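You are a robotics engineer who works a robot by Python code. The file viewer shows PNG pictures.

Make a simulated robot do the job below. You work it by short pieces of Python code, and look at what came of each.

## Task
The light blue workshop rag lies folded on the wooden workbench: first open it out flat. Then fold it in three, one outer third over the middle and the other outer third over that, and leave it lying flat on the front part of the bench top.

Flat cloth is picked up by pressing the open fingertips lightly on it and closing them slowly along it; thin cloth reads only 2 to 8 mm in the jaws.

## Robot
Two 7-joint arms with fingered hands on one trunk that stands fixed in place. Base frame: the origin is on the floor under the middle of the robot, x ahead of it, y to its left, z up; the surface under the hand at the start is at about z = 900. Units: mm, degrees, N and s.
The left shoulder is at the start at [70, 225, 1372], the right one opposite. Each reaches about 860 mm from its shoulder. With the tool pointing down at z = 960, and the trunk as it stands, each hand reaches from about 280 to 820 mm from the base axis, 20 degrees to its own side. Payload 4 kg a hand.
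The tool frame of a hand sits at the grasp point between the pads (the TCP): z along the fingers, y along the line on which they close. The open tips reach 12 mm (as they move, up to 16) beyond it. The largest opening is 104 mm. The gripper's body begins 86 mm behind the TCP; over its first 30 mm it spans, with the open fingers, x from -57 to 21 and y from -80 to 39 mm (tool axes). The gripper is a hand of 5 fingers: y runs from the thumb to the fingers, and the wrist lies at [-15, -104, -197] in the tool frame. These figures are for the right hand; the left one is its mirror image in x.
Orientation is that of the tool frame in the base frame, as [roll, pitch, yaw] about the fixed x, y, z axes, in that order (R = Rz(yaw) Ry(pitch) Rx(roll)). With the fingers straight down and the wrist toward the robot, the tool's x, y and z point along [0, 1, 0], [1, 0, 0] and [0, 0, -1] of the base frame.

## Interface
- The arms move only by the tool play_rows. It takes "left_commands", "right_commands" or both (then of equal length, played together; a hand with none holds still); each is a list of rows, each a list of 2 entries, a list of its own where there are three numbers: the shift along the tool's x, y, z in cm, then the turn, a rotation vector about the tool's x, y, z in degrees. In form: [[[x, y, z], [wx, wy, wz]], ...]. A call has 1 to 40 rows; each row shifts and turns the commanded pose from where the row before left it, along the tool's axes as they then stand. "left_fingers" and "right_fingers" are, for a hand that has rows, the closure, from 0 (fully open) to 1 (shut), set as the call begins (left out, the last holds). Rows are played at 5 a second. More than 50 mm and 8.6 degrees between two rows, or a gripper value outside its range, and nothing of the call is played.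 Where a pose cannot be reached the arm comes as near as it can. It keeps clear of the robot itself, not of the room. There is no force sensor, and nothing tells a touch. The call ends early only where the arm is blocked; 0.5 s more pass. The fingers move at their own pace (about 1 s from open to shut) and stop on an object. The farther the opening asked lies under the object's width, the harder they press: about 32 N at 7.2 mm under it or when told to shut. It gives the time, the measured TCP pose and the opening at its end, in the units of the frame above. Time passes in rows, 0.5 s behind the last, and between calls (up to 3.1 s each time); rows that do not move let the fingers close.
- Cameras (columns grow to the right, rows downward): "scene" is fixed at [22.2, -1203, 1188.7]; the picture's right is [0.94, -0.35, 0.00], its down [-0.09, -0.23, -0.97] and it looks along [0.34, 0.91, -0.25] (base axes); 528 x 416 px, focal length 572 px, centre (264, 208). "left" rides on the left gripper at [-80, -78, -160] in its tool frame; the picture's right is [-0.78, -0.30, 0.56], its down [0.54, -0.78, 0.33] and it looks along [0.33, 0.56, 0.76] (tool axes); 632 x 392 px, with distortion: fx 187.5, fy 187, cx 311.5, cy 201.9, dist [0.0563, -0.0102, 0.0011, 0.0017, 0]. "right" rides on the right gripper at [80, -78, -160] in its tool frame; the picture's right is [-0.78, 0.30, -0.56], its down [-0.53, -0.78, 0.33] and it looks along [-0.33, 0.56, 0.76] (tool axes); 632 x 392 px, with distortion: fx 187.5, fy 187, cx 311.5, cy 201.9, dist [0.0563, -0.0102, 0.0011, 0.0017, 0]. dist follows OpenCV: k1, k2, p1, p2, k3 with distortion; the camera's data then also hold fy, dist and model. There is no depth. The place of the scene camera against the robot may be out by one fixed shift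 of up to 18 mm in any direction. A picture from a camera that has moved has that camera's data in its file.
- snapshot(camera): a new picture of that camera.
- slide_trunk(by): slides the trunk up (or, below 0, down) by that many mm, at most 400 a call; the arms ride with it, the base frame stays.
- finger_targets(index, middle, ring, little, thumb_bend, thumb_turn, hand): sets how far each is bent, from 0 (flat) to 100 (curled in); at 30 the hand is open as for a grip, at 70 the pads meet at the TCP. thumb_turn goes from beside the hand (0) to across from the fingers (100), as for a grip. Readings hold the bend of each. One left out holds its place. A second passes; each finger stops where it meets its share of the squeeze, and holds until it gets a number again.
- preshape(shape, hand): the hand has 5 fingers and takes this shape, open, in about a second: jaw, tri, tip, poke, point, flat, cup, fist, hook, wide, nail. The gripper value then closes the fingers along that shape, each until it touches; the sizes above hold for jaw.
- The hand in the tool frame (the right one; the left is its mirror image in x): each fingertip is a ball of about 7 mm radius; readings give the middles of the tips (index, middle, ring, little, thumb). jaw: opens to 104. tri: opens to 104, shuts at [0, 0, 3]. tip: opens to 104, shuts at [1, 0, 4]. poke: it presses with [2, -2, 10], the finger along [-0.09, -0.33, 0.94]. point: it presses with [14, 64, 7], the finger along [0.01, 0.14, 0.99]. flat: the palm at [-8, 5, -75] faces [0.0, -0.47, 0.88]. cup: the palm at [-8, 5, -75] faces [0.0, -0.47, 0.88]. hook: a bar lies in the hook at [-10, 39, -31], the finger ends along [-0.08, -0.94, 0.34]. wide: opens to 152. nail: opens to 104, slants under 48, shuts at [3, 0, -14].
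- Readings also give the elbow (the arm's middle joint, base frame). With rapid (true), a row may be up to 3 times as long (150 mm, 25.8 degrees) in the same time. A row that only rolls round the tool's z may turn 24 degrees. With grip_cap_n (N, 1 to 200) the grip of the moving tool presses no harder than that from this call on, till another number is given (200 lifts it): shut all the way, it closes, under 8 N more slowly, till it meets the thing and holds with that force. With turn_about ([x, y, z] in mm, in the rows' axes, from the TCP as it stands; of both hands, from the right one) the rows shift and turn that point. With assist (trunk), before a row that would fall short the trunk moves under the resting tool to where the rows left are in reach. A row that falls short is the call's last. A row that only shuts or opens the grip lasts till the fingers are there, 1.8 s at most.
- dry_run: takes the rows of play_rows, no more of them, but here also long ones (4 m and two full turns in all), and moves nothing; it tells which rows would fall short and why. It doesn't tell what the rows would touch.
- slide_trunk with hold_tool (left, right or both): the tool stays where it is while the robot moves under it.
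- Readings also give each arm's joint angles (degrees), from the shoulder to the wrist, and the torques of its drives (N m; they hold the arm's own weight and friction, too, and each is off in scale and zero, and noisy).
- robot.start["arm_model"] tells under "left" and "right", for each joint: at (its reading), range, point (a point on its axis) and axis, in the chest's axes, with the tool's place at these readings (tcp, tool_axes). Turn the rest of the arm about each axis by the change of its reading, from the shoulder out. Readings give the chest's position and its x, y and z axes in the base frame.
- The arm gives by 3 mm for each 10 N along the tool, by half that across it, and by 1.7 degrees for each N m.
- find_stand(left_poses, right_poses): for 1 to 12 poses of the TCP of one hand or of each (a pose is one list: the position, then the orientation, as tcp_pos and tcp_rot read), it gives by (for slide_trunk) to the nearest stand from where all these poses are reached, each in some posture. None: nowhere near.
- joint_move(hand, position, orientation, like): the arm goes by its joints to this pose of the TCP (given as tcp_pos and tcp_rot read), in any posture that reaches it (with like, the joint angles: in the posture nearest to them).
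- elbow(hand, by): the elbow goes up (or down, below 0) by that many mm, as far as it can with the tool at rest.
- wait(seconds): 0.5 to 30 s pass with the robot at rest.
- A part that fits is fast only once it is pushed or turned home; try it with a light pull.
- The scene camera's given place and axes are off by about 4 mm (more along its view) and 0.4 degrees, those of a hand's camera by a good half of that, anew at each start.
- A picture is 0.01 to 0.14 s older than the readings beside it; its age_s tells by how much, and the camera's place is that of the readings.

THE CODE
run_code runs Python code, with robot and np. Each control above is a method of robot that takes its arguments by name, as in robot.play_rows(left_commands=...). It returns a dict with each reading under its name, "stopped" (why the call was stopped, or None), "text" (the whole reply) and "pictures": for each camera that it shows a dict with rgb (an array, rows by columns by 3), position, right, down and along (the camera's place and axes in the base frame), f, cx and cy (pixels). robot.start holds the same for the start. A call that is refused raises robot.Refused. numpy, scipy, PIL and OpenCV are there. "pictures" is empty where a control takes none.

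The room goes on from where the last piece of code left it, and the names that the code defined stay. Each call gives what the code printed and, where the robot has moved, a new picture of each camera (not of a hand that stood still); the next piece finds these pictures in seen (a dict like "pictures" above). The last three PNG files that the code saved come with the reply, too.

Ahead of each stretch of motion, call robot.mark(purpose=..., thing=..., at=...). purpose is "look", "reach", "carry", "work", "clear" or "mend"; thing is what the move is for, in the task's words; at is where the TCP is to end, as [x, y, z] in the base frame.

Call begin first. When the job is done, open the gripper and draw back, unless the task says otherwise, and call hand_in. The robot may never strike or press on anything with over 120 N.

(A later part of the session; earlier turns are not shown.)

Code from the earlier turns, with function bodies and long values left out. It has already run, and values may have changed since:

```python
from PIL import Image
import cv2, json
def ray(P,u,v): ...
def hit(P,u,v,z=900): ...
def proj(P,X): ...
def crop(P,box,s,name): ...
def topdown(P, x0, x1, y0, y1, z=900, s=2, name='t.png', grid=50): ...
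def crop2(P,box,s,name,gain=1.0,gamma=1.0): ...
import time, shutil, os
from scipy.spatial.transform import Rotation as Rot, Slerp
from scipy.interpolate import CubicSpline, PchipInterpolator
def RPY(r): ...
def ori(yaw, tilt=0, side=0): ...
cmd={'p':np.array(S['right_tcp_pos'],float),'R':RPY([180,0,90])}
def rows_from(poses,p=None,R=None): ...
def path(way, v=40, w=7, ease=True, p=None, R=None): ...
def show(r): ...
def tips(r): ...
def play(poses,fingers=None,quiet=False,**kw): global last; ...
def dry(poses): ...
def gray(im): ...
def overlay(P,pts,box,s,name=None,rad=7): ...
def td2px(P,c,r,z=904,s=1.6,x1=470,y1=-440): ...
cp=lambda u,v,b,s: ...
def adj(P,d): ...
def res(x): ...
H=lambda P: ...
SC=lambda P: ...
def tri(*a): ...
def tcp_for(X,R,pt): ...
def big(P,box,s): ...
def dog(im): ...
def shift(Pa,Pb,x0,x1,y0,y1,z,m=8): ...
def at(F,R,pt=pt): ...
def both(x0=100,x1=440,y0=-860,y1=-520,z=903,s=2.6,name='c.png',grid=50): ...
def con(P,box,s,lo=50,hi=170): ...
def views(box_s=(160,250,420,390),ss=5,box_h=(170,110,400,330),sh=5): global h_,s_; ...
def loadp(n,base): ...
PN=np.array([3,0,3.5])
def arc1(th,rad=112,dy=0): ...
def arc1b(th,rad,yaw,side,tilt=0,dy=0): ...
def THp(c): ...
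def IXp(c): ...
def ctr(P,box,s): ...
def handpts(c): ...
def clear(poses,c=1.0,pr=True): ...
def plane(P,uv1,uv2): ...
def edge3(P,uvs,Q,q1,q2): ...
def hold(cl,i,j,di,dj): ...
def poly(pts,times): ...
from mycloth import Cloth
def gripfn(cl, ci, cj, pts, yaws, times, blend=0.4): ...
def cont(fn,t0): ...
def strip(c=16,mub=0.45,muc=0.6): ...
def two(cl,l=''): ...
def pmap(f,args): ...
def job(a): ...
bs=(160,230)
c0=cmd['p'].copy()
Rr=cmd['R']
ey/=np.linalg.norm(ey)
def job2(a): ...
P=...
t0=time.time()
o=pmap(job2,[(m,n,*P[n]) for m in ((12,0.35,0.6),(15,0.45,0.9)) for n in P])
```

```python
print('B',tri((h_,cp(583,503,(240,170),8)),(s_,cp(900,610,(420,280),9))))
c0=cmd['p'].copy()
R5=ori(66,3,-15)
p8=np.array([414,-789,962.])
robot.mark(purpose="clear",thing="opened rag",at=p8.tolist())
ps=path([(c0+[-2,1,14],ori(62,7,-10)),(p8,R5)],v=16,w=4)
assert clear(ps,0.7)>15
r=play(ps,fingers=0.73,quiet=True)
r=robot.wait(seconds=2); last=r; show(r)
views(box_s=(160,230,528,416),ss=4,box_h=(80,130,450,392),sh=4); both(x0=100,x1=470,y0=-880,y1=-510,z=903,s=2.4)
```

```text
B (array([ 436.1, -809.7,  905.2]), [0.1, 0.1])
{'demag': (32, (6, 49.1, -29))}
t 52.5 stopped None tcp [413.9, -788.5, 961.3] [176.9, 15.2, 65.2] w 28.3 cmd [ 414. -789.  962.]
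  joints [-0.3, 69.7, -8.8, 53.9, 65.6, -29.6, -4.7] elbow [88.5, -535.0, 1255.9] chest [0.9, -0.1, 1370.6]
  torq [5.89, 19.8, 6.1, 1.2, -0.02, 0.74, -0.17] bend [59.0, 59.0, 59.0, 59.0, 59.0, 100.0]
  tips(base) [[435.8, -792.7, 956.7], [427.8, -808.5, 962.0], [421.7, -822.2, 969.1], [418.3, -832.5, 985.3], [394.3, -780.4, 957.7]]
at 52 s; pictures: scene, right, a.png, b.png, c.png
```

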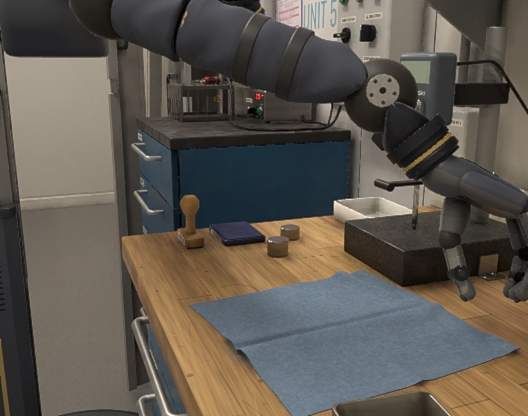

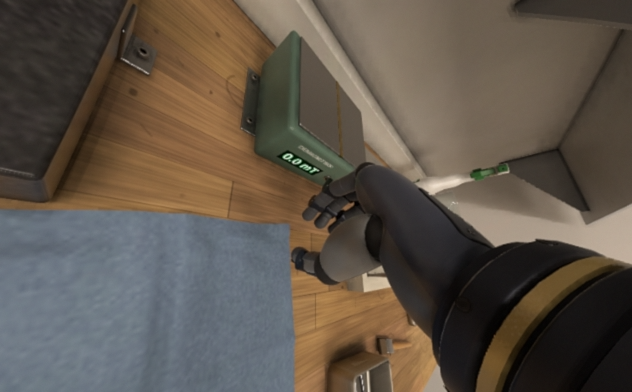

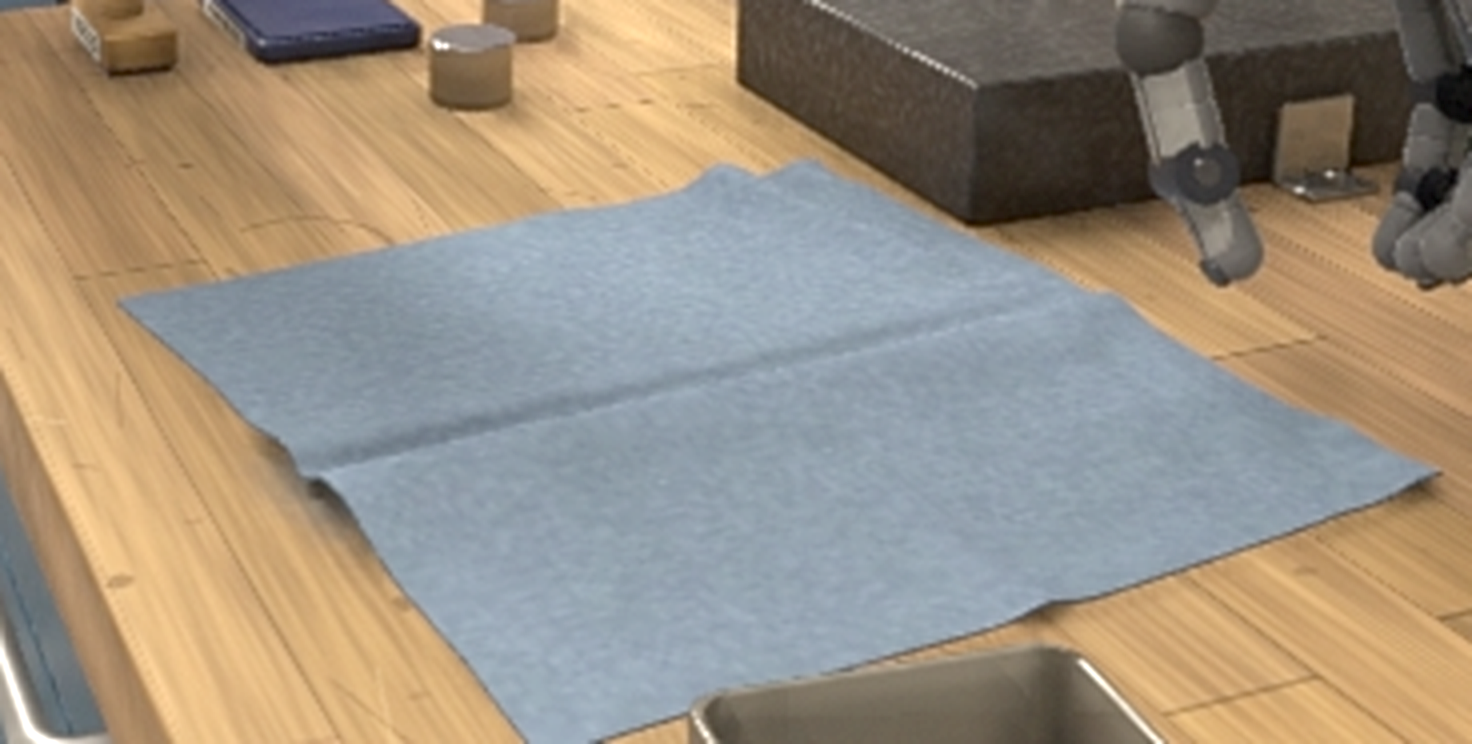

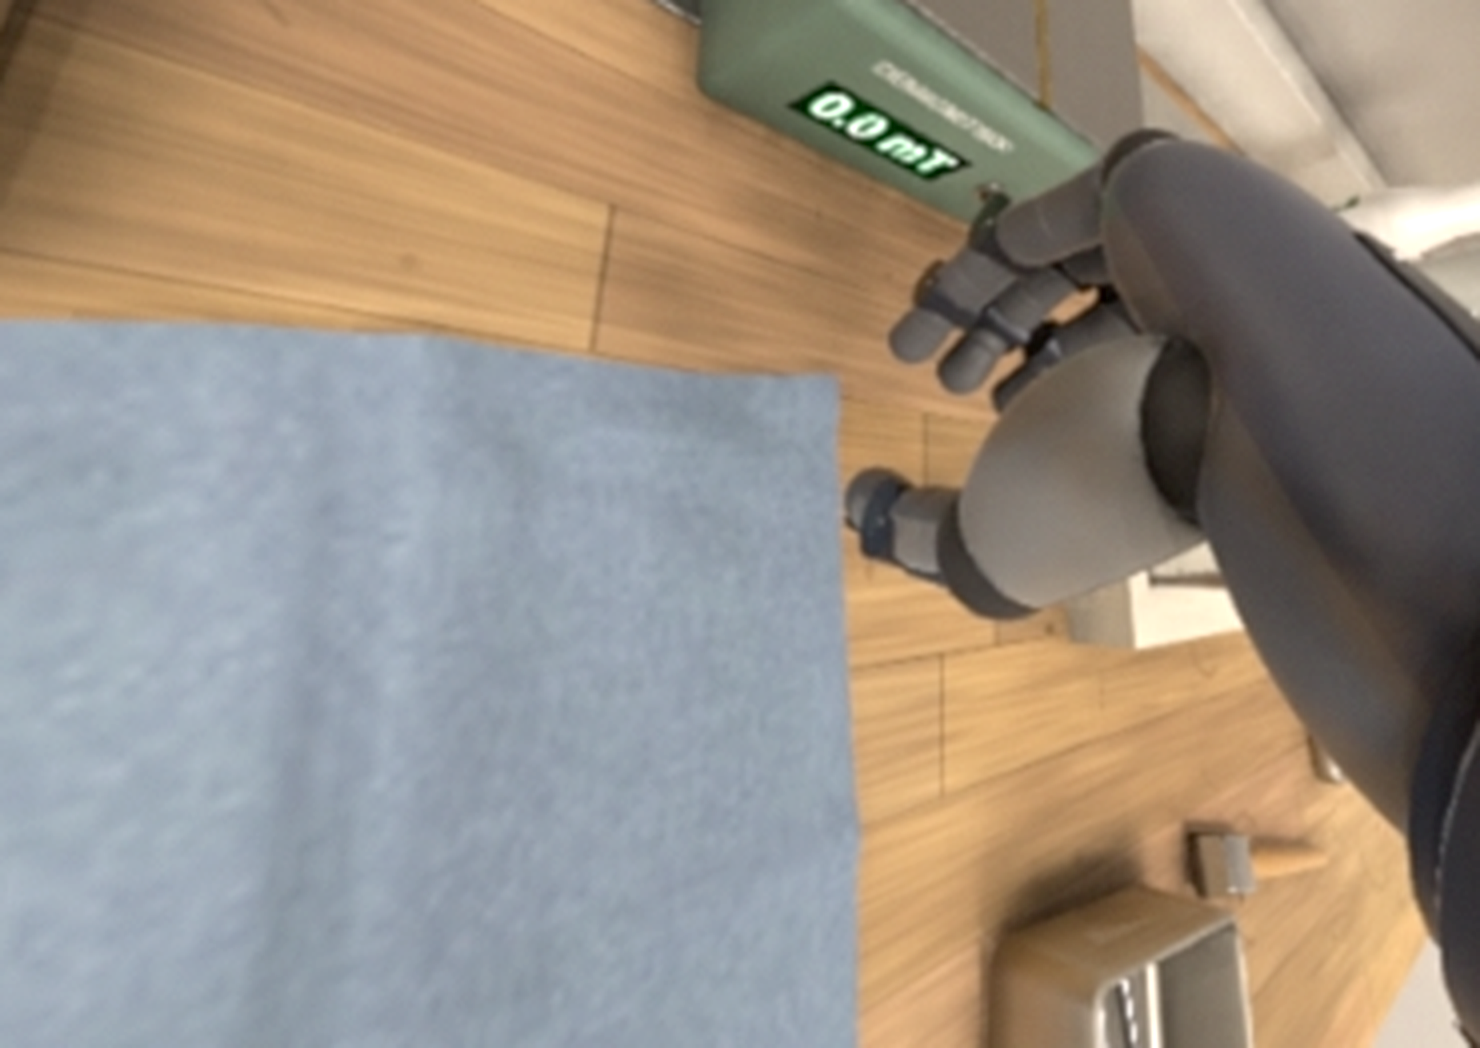

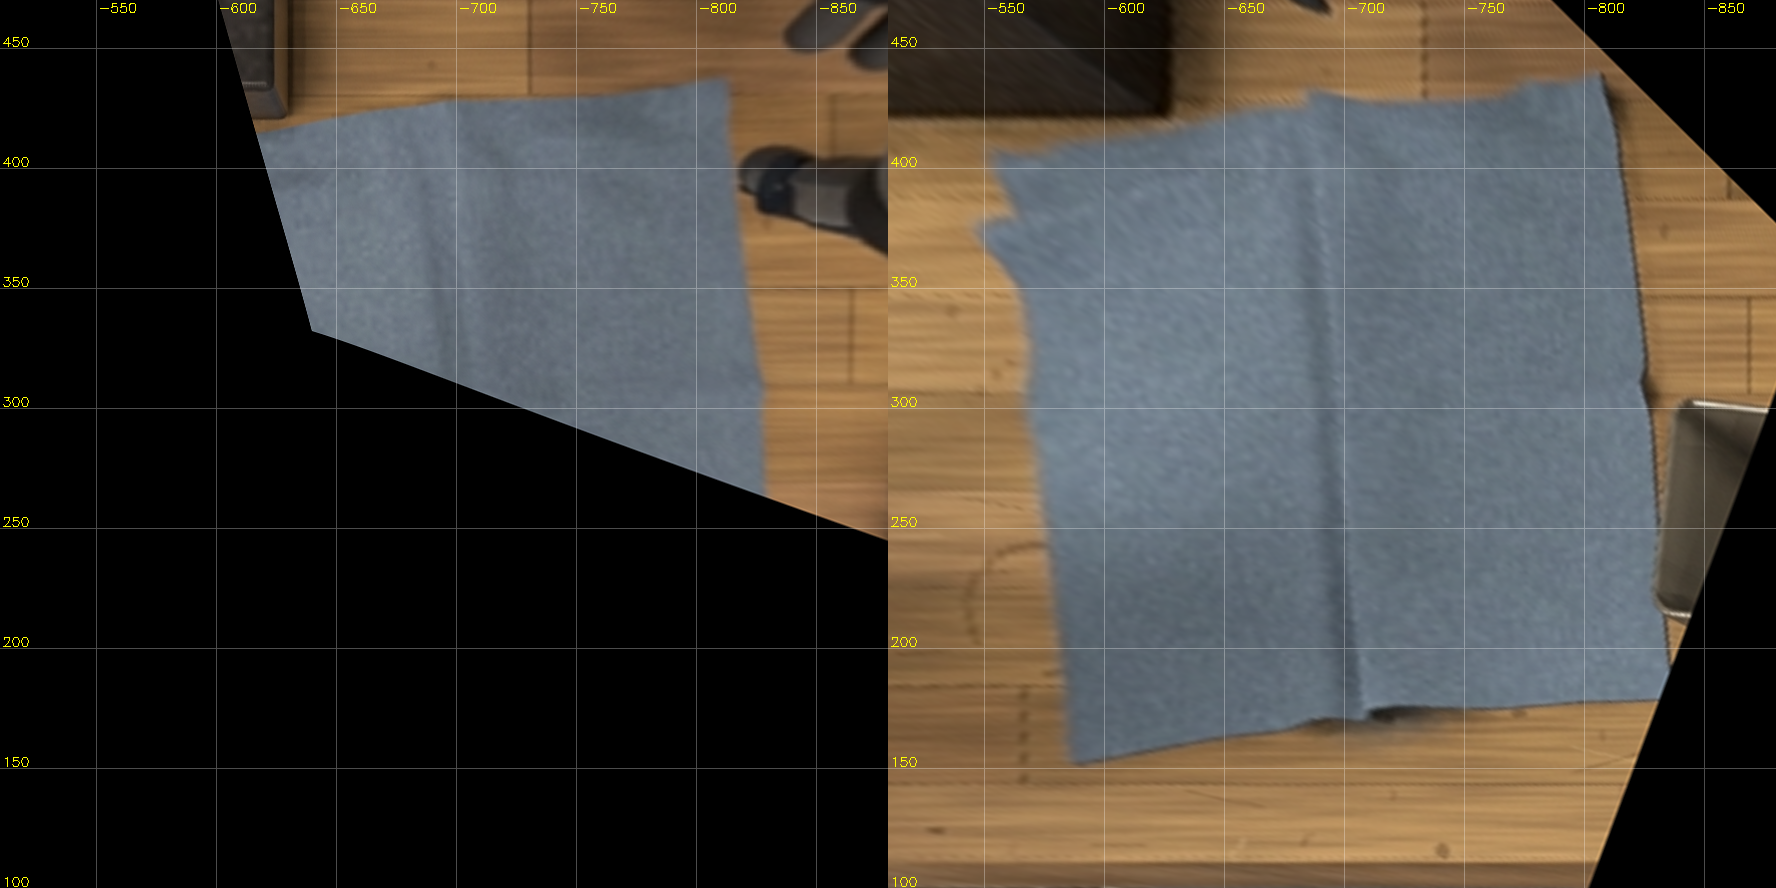

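```python
off=np.array(tips(last)[0])-cmd['p']
p9=np.array([429,-799.8,907.3])-off; print(p9)
robot.mark(purpose="reach",thing="near back corner of the rag",at=p9.round().tolist())
ps=path([(p9+[0,0,9],R5)],v=18)+[(p9+[0,0,4],R5),(p9+[0,0,1.5],R5),(p9,R5)]
r=play(ps)
views(box_s=(420,280,528,380),ss=9,box_h=(240,170,370,300),sh=8)
```

```text
[ 407.2391734  -796.12538796  912.60834839]
t 54.2 stopped None tcp [406.5, -794.5, 913.8] [176.9, 15.3, 65.2] w 28.3 cmd [ 407.2 -796.1  912.6]
  joints [7.6, 62.5, -10.8, 42.2, 69.5, -26.4, -18.6] elbow [111.2, -515.7, 1218.8] chest [0.1, 1.1, 1370.9]
  torq [5.75, 17.29, 3.99, 1.21, 0.06, 0.41, -0.19] bend [59.0, 59.0, 59.0, 59.0, 59.0, 100.0]
  tips(base) [[428.4, -798.7, 909.2], [420.4, -814.5, 914.5], [414.3, -828.2, 921.6], [410.9, -838.5, 937.8], [386.9, -786.4, 910.2]]
at 54 s; pictures: scene, right, a.png, b.png
```

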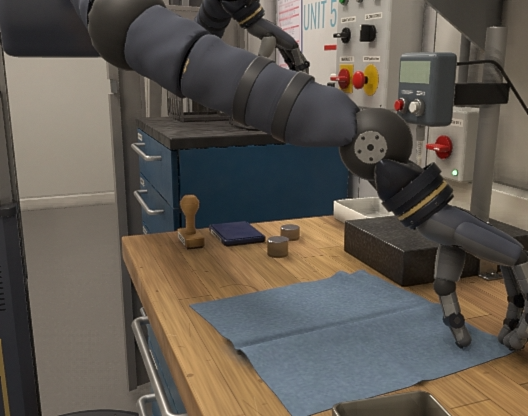

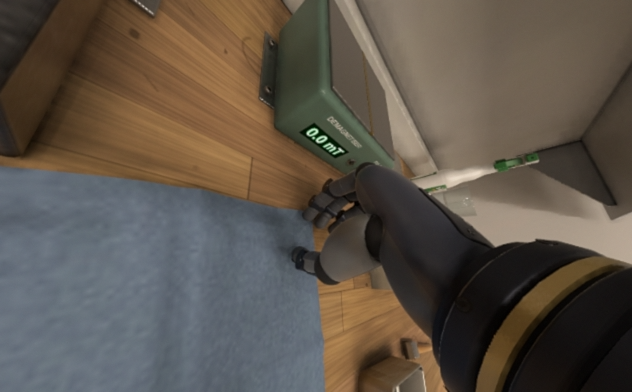

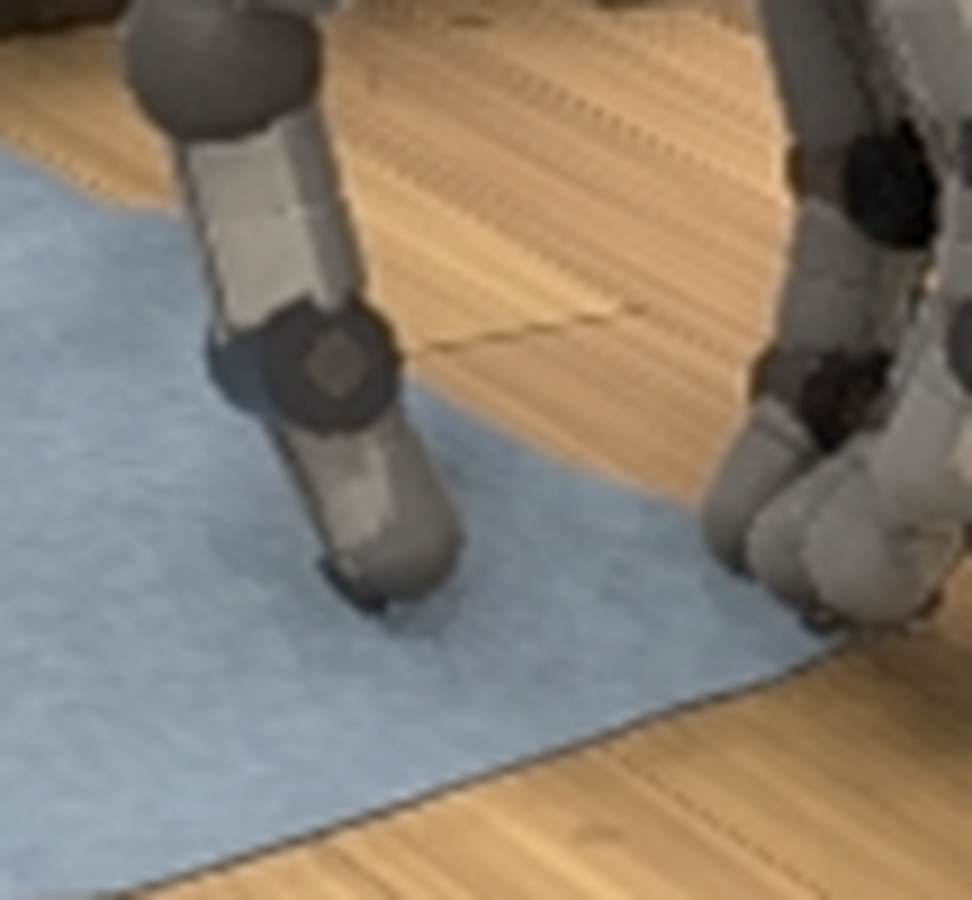

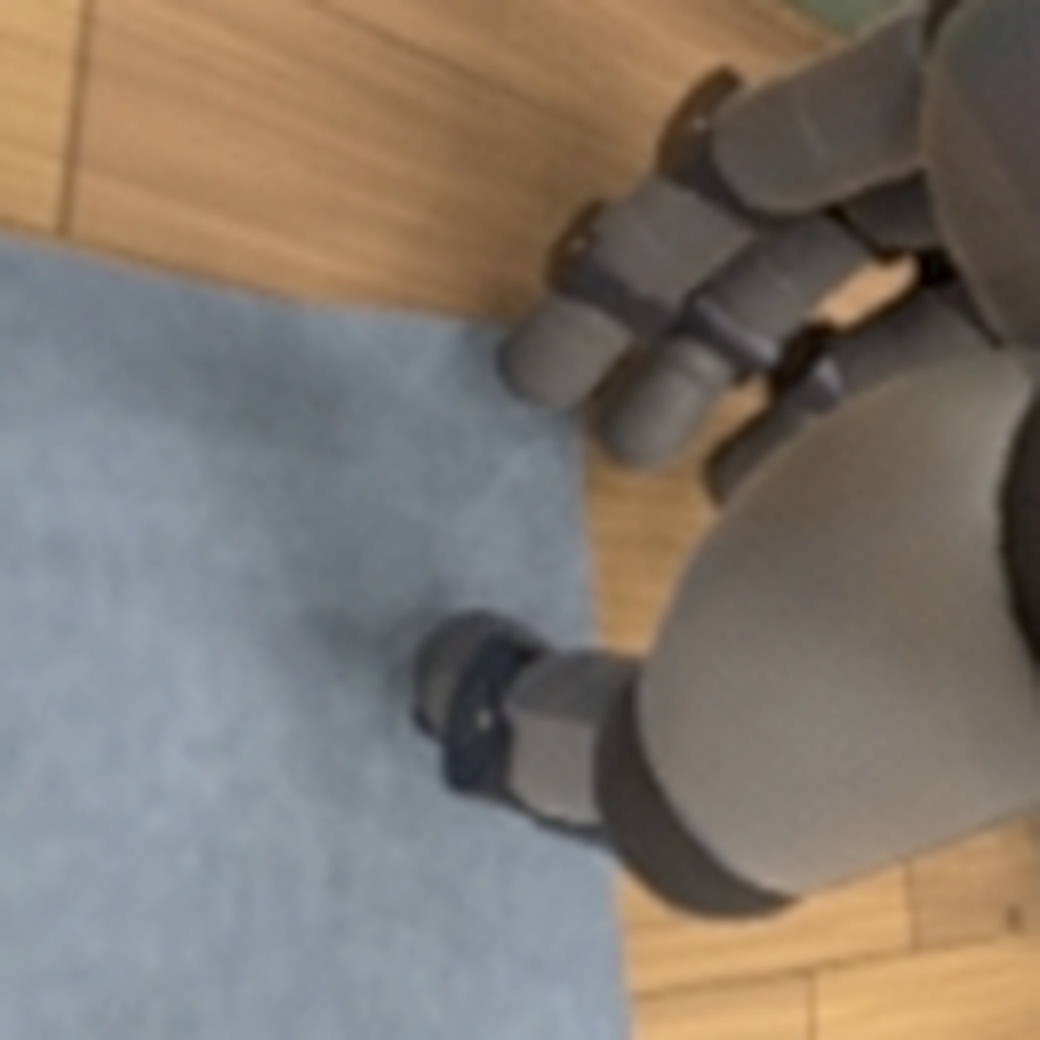

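```python
robot.mark(purpose="work",thing="near back corner of the rag",at=[395,-791,913])
ey=R5.apply([0,1,0]); ey[2]=0; ey/=np.linalg.norm(ey)
c0=cmd['p'].copy()
r=play([(c0-ey*4.5+[0,0,-0.5],R5)],fingers=0.81,grip_cap_n=5)
views(box_s=(420,280,528,380),ss=9,box_h=(240,170,370,300),sh=8)
```

```text
t 54.8 stopped None tcp [403.9, -792.8, 912.3] [176.9, 15.2, 65.2] w 25.7 cmd [ 403.1 -794.3  912.1]
  joints [5.6, 63.1, -10.5, 43.9, 69.0, -25.9, -16.6] elbow [104.9, -516.3, 1221.3] chest [0.7, -0.3, 1371.9]
  torq [4.98, 17.5, 4.56, 1.29, 0.1, 0.45, -0.23] bend [63.0, 62.0, 64.0, 64.0, 62.0, 100.0]
  tips(base) [[421.9, -795.3, 909.4], [416.5, -811.2, 913.2], [406.2, -823.9, 920.1], [402.5, -834.8, 935.6], [391.7, -786.7, 910.6]]
at 55 s; pictures: scene, right, a.png, b.png
```

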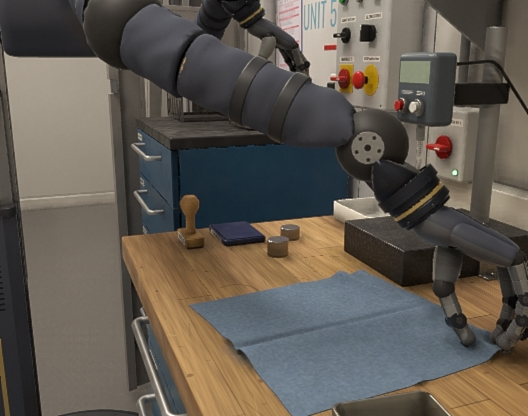

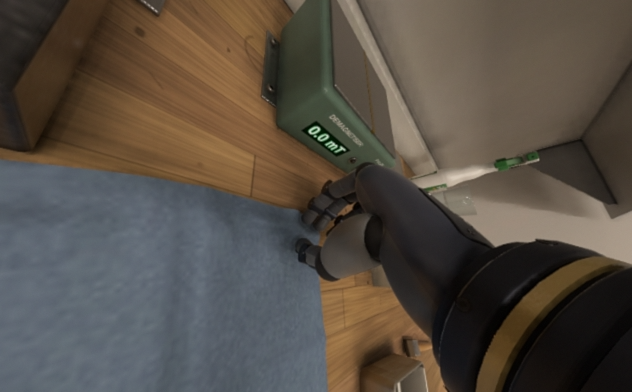

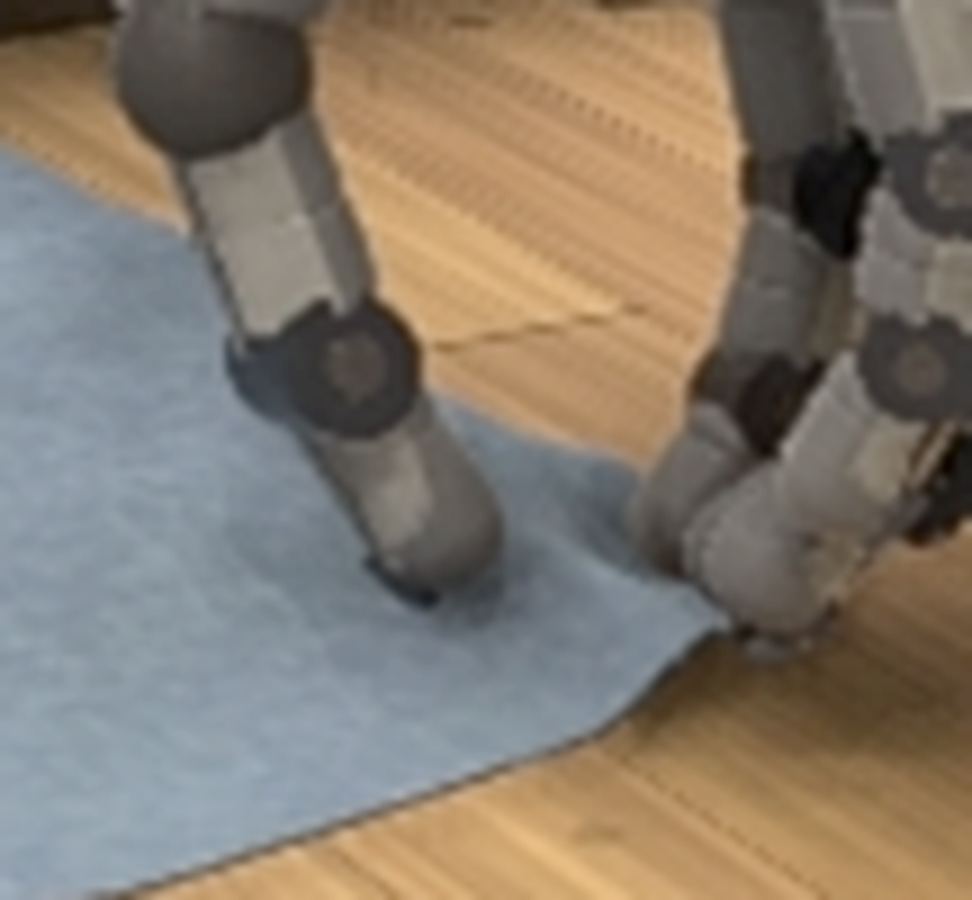

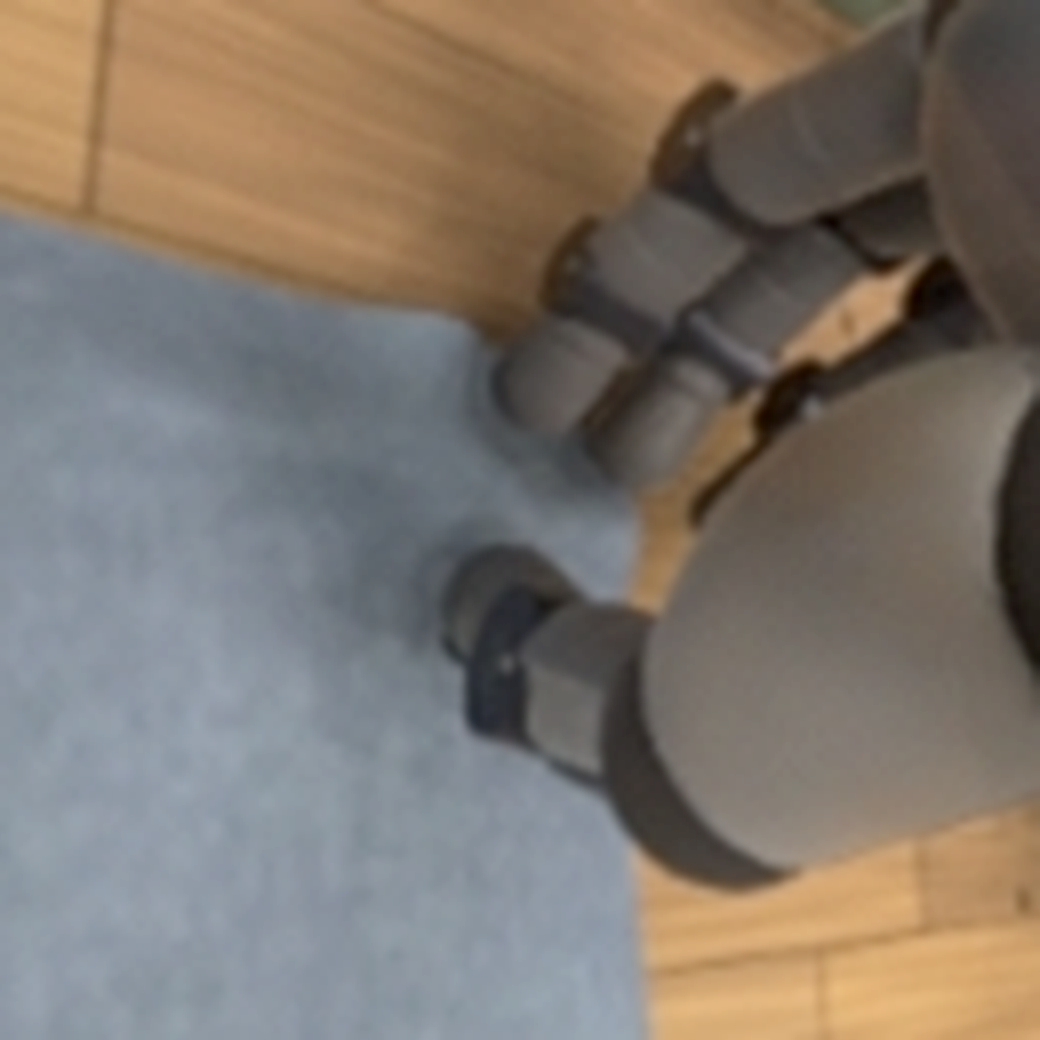

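```python
c0=cmd['p'].copy()
r=play([(c0-ey*4+[0,0,-0.3],R5),(c0-ey*6.5+[0,0,-0.3],R5)],fingers=0.88,quiet=True); print(tips(r).round(1)[[0,4]])
r=play([(c0-ey*8.5+[0,0,-0.3],R5),(c0-ey*10+[0,0,-0.3],R5)]+[(c0-ey*10.5+[0,0,-0.3],R5)]*7,fingers=1.0)
views(box_s=(420,280,528,380),ss=9,box_h=(240,170,370,300),sh=8)
```

```text
[[ 412.7 -792.7  908.5]
 [ 387.8 -785.4  910.3]]
t 58.0 stopped None tcp [393.0, -787.5, 913.0] [176.7, 15.1, 65.2] w 5.3 cmd [ 393.5 -790.   911.8]
  joints [0.2, 64.6, -9.1, 47.8, 68.4, -24.7, -12.3] elbow [89.0, -523.1, 1227.6] chest [-0.5, 0.6, 1371.0]
  torq [3.94, 17.52, 4.15, 0.88, 0.03, 0.2, -0.24] bend [69.0, 68.0, 70.0, 70.0, 72.0, 100.0]
  tips(base) [[403.5, -786.9, 907.9], [397.4, -802.0, 914.4], [387.2, -813.6, 921.1], [383.8, -825.0, 936.3], [388.6, -785.2, 910.1]]
at 58 s; pictures: scene, right, a.png, b.png
```

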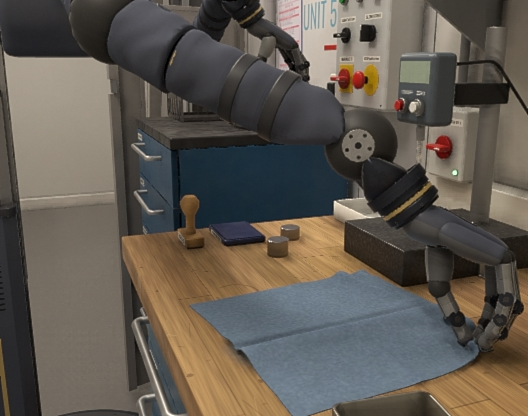

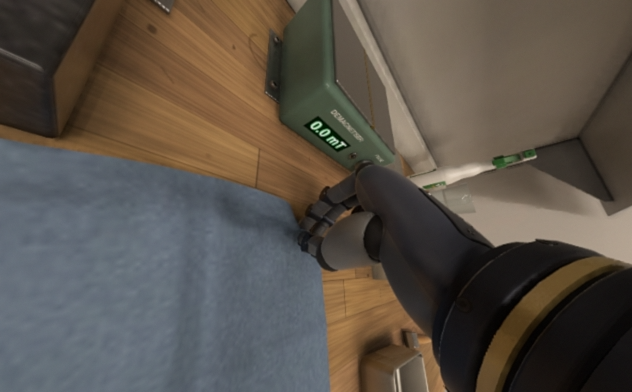

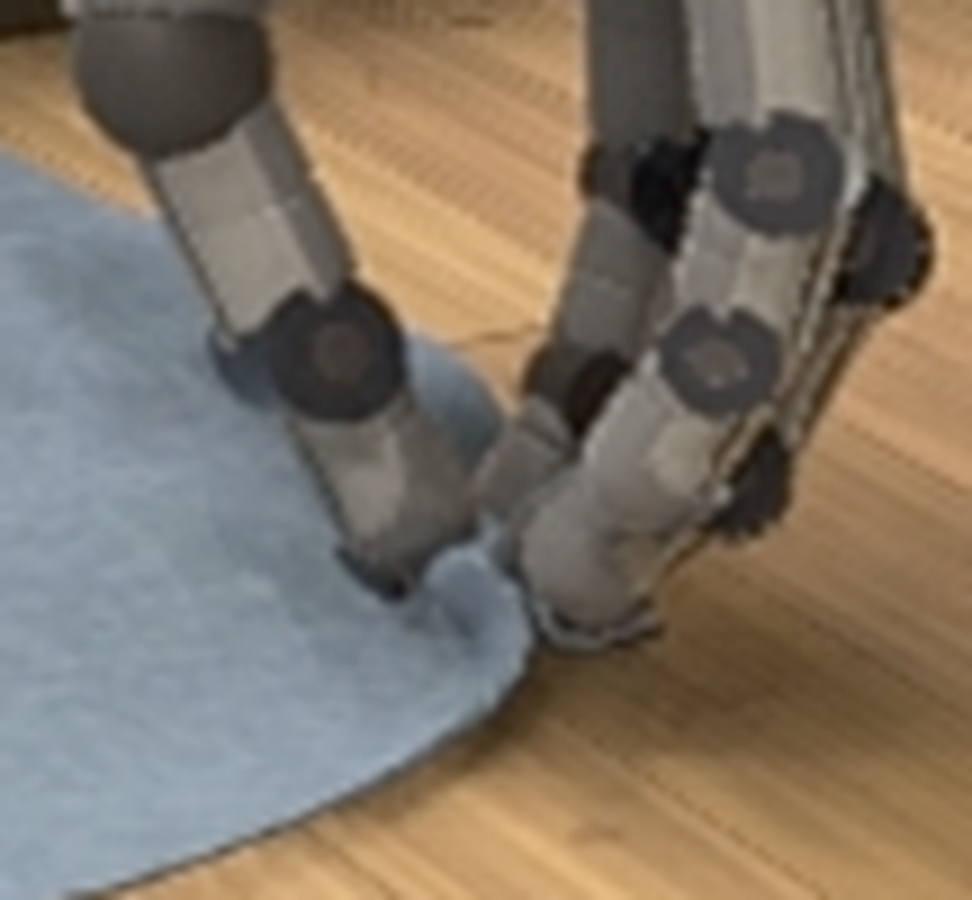

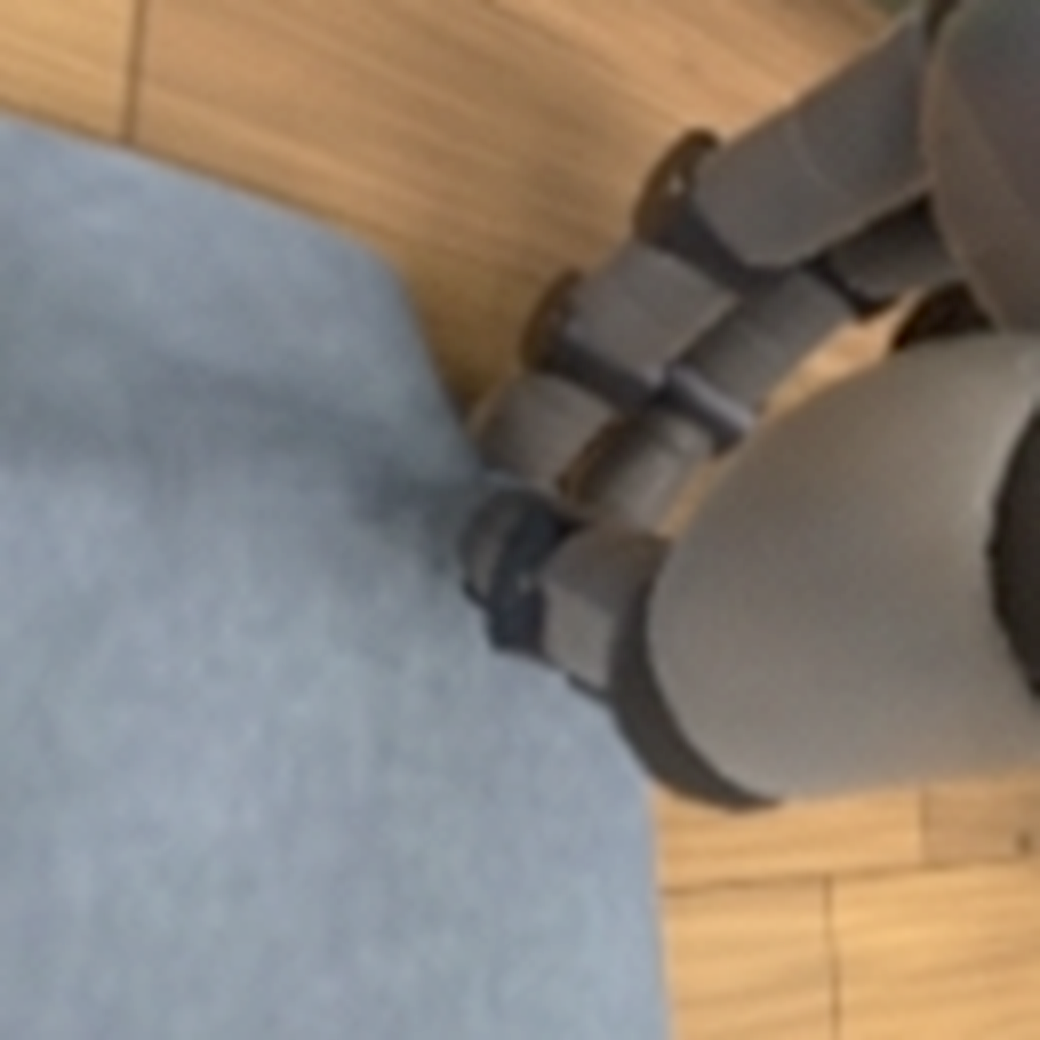

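```python
robot.mark(purpose="work",thing="back third of the rag, folding it over the middle",at=[298,-806,917])
c0=cmd['p'].copy()
r=play([(c0+[0,0,3],R5),(c0+[-1,0.5,8],R5),(c0+[-3,2,14],R5),(c0+[-7,5,19],R5)])
views(box_s=(400,260,528,380),ss=8,box_h=(220,150,380,310),sh=6)
```

```text
t 59.5 stopped None tcp [386.7, -783.6, 929.8] [177.0, 15.2, 65.2] w 5.5 cmd [ 386.5 -785.   930.8]
  joints [-8.3, 68.7, -6.2, 54.9, 66.4, -24.6, -3.7] elbow [72.7, -532.4, 1247.1] chest [0.1, -0.0, 1370.5]
  torq [4.55, 19.64, 6.14, 1.08, -0.09, 0.62, -0.13] bend [70.0, 69.0, 71.0, 71.0, 68.0, 100.0]
  tips(base) [[396.0, -782.4, 925.6], [389.7, -798.0, 930.9], [380.1, -808.8, 937.4], [376.0, -820.2, 952.9], [381.1, -781.5, 926.9]]
at 59 s; pictures: scene, right, a.png, b.png
```

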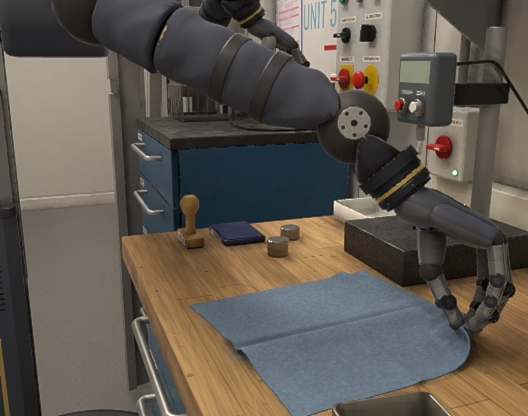

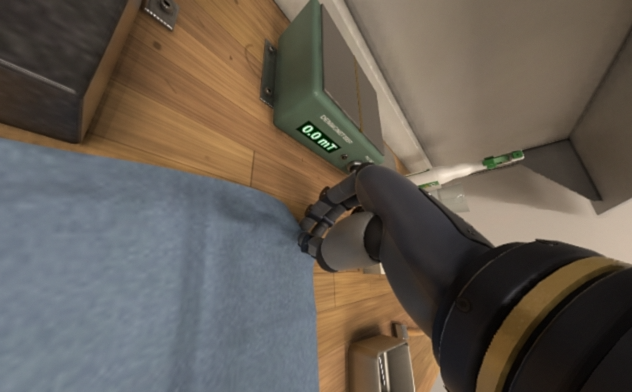

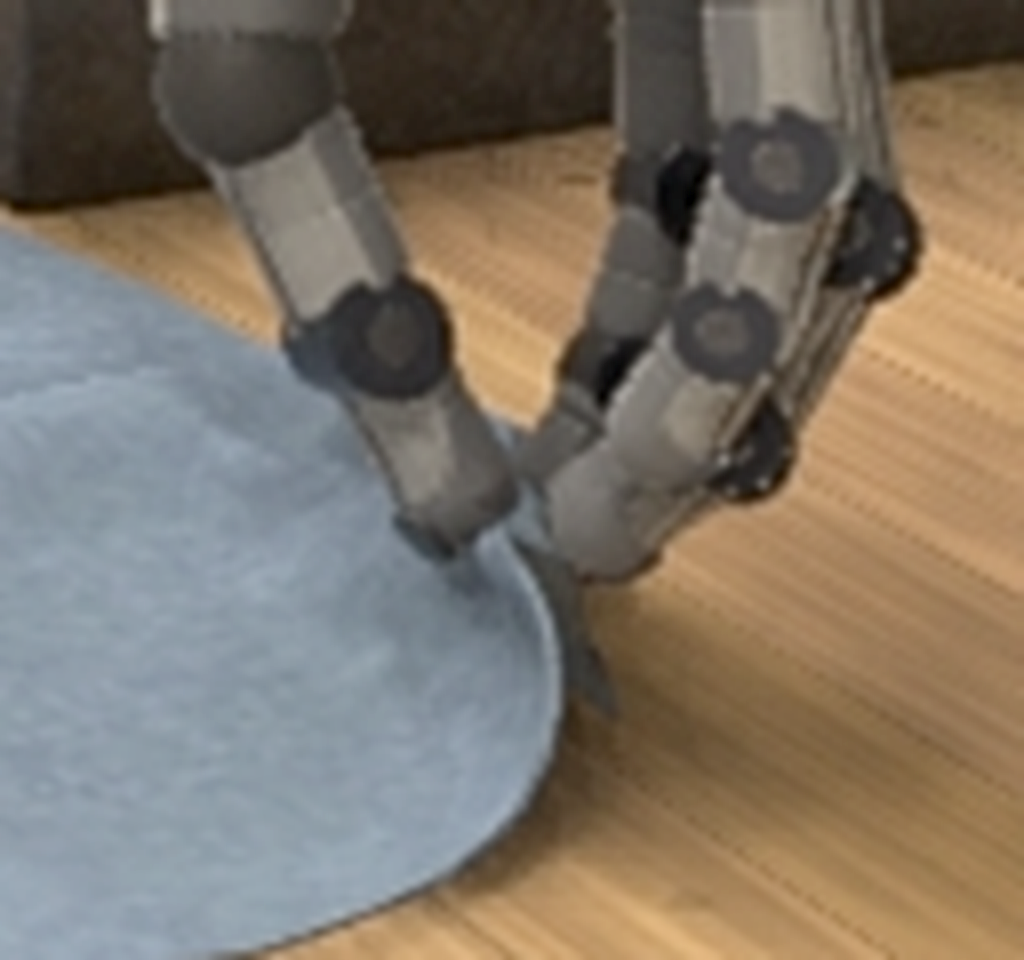

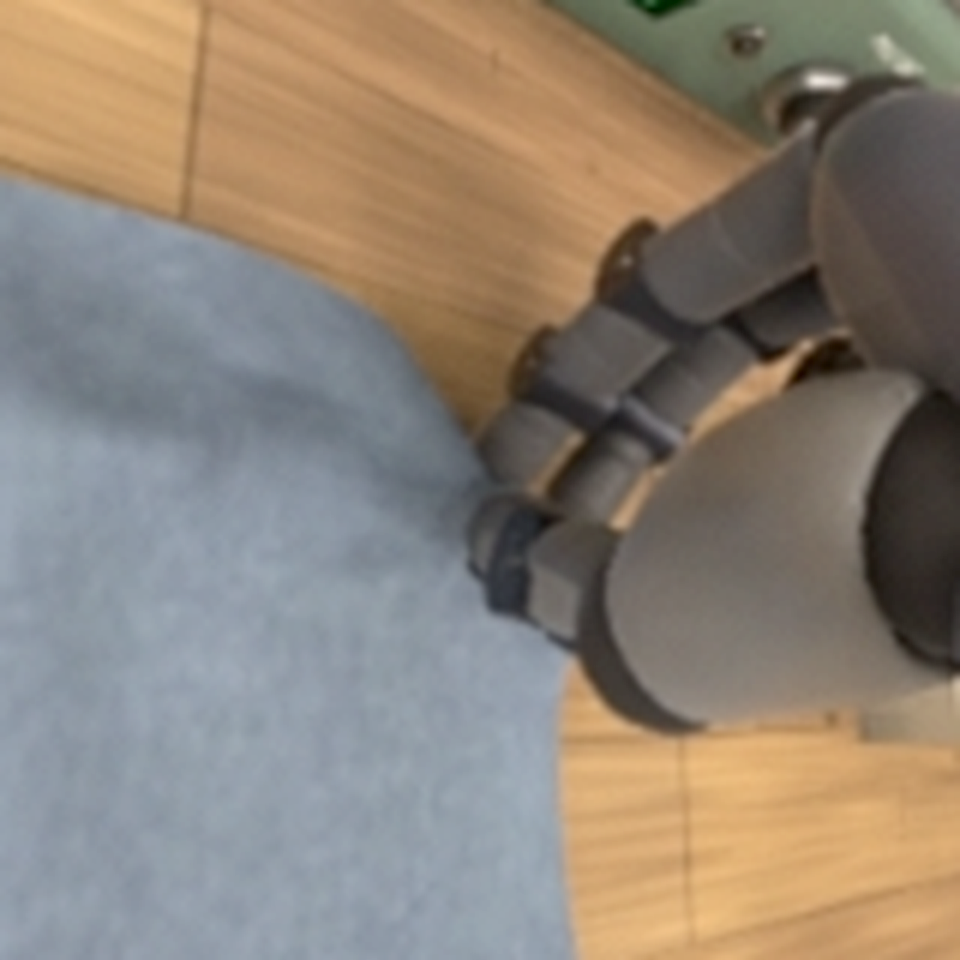

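```python
def ridgefn(cl,uv0,ang,pts,yaws,times):
    d=np.array([np.cos(np.radians(ang)),np.sin(np.radians(ang))]); e=np.array([-d[1],d[0]])
    s=(cl.uv-uv0)@d; t_=(cl.uv-uv0)@e; cl.pin=list(np.where((np.abs(s)<13)&(np.abs(t_)<11))[0]); s=s[cl.pin]; t_=t_[cl.pin]
    P0=np.r_[uv0,cl.th/2]; f=PchipInterpolator(np.array(times,float),np.array([P0]+list(pts),float)); fy=PchipInterpolator(np.array(times,float),np.array([0]+list(yaws),float))
    def fn(t):
        t=min(t,times[-1]); a=np.radians(72)*min(1,t/times[1])
        loc=np.c_[np.outer(s*np.cos(a),d)+np.outer(t_,e),-np.abs(s)*np.sin(a)]
        return f(t)+Rot.from_euler('z',float(fy(t)),degrees=True).apply(loc)
    return fn
def job3(a):
    (c,mub,muc),name,pts,yaws,ts=a
    cl=Cloth(21,21,c=c,mub=mub,muc=muc); T=[0]+ts
    fn=ridgefn(cl,np.array([234.,13]),-32,pts,yaws,T); o=[];t=0
    for tm in (ts[2],ts[-3],T[-1]+0.1):
        cl.run(tm-t,cont(fn,t)); t=tm; o.append(cl.draw(box=(-10,290,-20,280),sc=0.8,label=f'{name} c{c} {mub} {muc}'))
    cl.run(0.5); o.append(cl.draw(box=(-10,290,-20,280),sc=0.8,label=f'{cl.x[420].round()} {cl.x[-1].round()}'))
    return np.vstack(o)
st=[(220,22,13),(212,27,28)]
P={'A':(st+[(180,55,32),(140,66,30),(115,50,26),(112,30,22),(122,14,16)],[0,0,5,18,28,36,42],[.4,.7,1.1,1.5,1.9,2.2,2.6]),
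   'B':(st+[(185,75,32),(140,88,30),(105,62,26),(105,32,22),(122,14,16)],[0,0,-5,10,25,36,42],[.4,.7,1.2,1.6,2.0,2.3,2.7]),
   'C':(st+[(180,50,45),(140,60,45),(115,48,38),(112,30,28),(122,14,16)],[0,0,5,18,28,36,42],[.4,.7,1.1,1.5,1.9,2.2,2.6])}
t0=time.time()
o=pmap(job3,[(m,n,*P[n]) for m in ((12,0.35,0.6),(15,0.45,0.9)) for n in P]); print(time.time()-t0,[x for x in o if isinstance(x,str)])
Image.fromarray(np.hstack(o)).save('a.png')
```

```text
40.83918499946594 []
at 59 s; pictures: a.png
```

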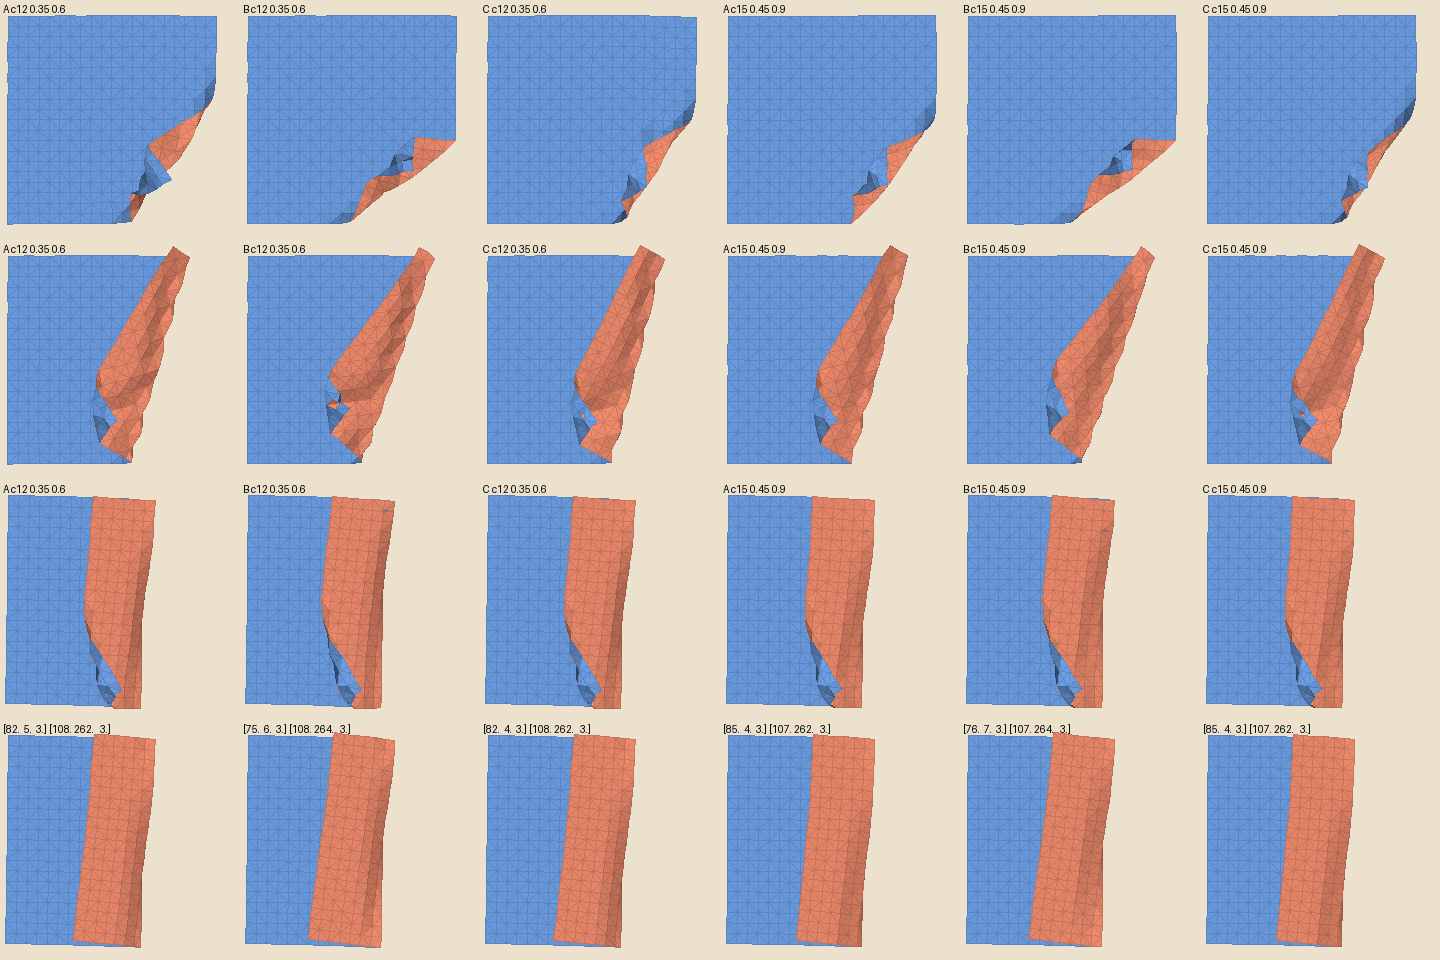

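```python
O_=np.array([180,-838,902.]); EX=np.array([0.994,0.109,0]); EY=np.array([-0.109,0.994,0])
def W(x,y,z): return O_+EX*x+EY*y+[0,0,z]
def sh(X): d=np.array(X)-O_; return np.array([d@EX,d@EY,d[2]]).round(1)
def pw(x,y,z,R): return (tcp_for(W(x,y,z),R,PN),R)
ps=path([pw(185,55,30,ori(70,3,-15)),pw(154,62,29,ori(81,3,-15)),pw(136,53,27,ori(90,3,-16))],v=13,w=5)
assert clear(ps)>15
r=play(ps)
def sheet(P,z=904,s=2.8,x0=-25,x1=285,y0=-30,y1=285,grid=True):
    xs=np.arange(x0,x1,1/s); ys=np.arange(y1,y0,-1/s); X,Y=np.meshgrid(xs,ys)
    pts=O_+np.outer(X.ravel(),EX)+np.outer(Y.ravel(),EY); pts[:,2]=z
    uv=proj(P,pts).astype(np.float32); uv[((pts-P['position'])@P['along'])<0.35*np.linalg.norm(pts-P['position'],axis=1)]=-10
    im=cv2.remap(P['rgb'],uv[:,0].reshape(X.shape),uv[:,1].reshape(X.shape),cv2.INTER_CUBIC); im=np.ascontiguousarray((np.clip((im/255.)**0.8*1.25,0,1)*255).astype(np.uint8))
    ov=im.copy()
    for x in (0,86,172,257): c=int((x-x0)*s); cv2.line(ov,(c,0),(c,im.shape[0]),(255,0,0),1)
    for y in (0,128,256): rr=int((y1-y)*s); cv2.line(ov,(0,rr),(im.shape[1],rr),(255,0,0),1)
    return cv2.addWeighted(im,0.55,ov,0.45,0) if grid else im
def sheets(z=904,**k): Image.fromarray(np.hstack([sheet(h_,z,**k),sheet(s_,z,**k)])).save('c.png')
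views(box_s=(180,230,500,416),ss=4,box_h=(0,110,400,392),sh=3); sheets()
```

```text
{}
t 61.6 stopped None tcp [309.2, -771.2, 932.5] [176.8, 16.0, 89.2] w 5.4 cmd [ 309.2 -772.4  933.2]
  joints [-34.4, 61.6, 26.1, 58.1, 107.3, -32.6, -70.3] elbow [3.7, -515.8, 1239.6] chest [-1.2, -1.1, 1373.3]
  torq [0.86, 16.52, 6.3, 2.02, 0.36, 0.55, -0.13] bend [70.0, 69.0, 71.0, 71.0, 68.0, 100.0]
  tips(base) [[318.5, -765.5, 928.6], [317.8, -783.1, 933.8], [313.4, -796.8, 940.5], [314.3, -808.6, 956.1], [303.2, -771.6, 929.6]]
at 62 s; pictures: scene, right, a.png, b.png, c.png
```

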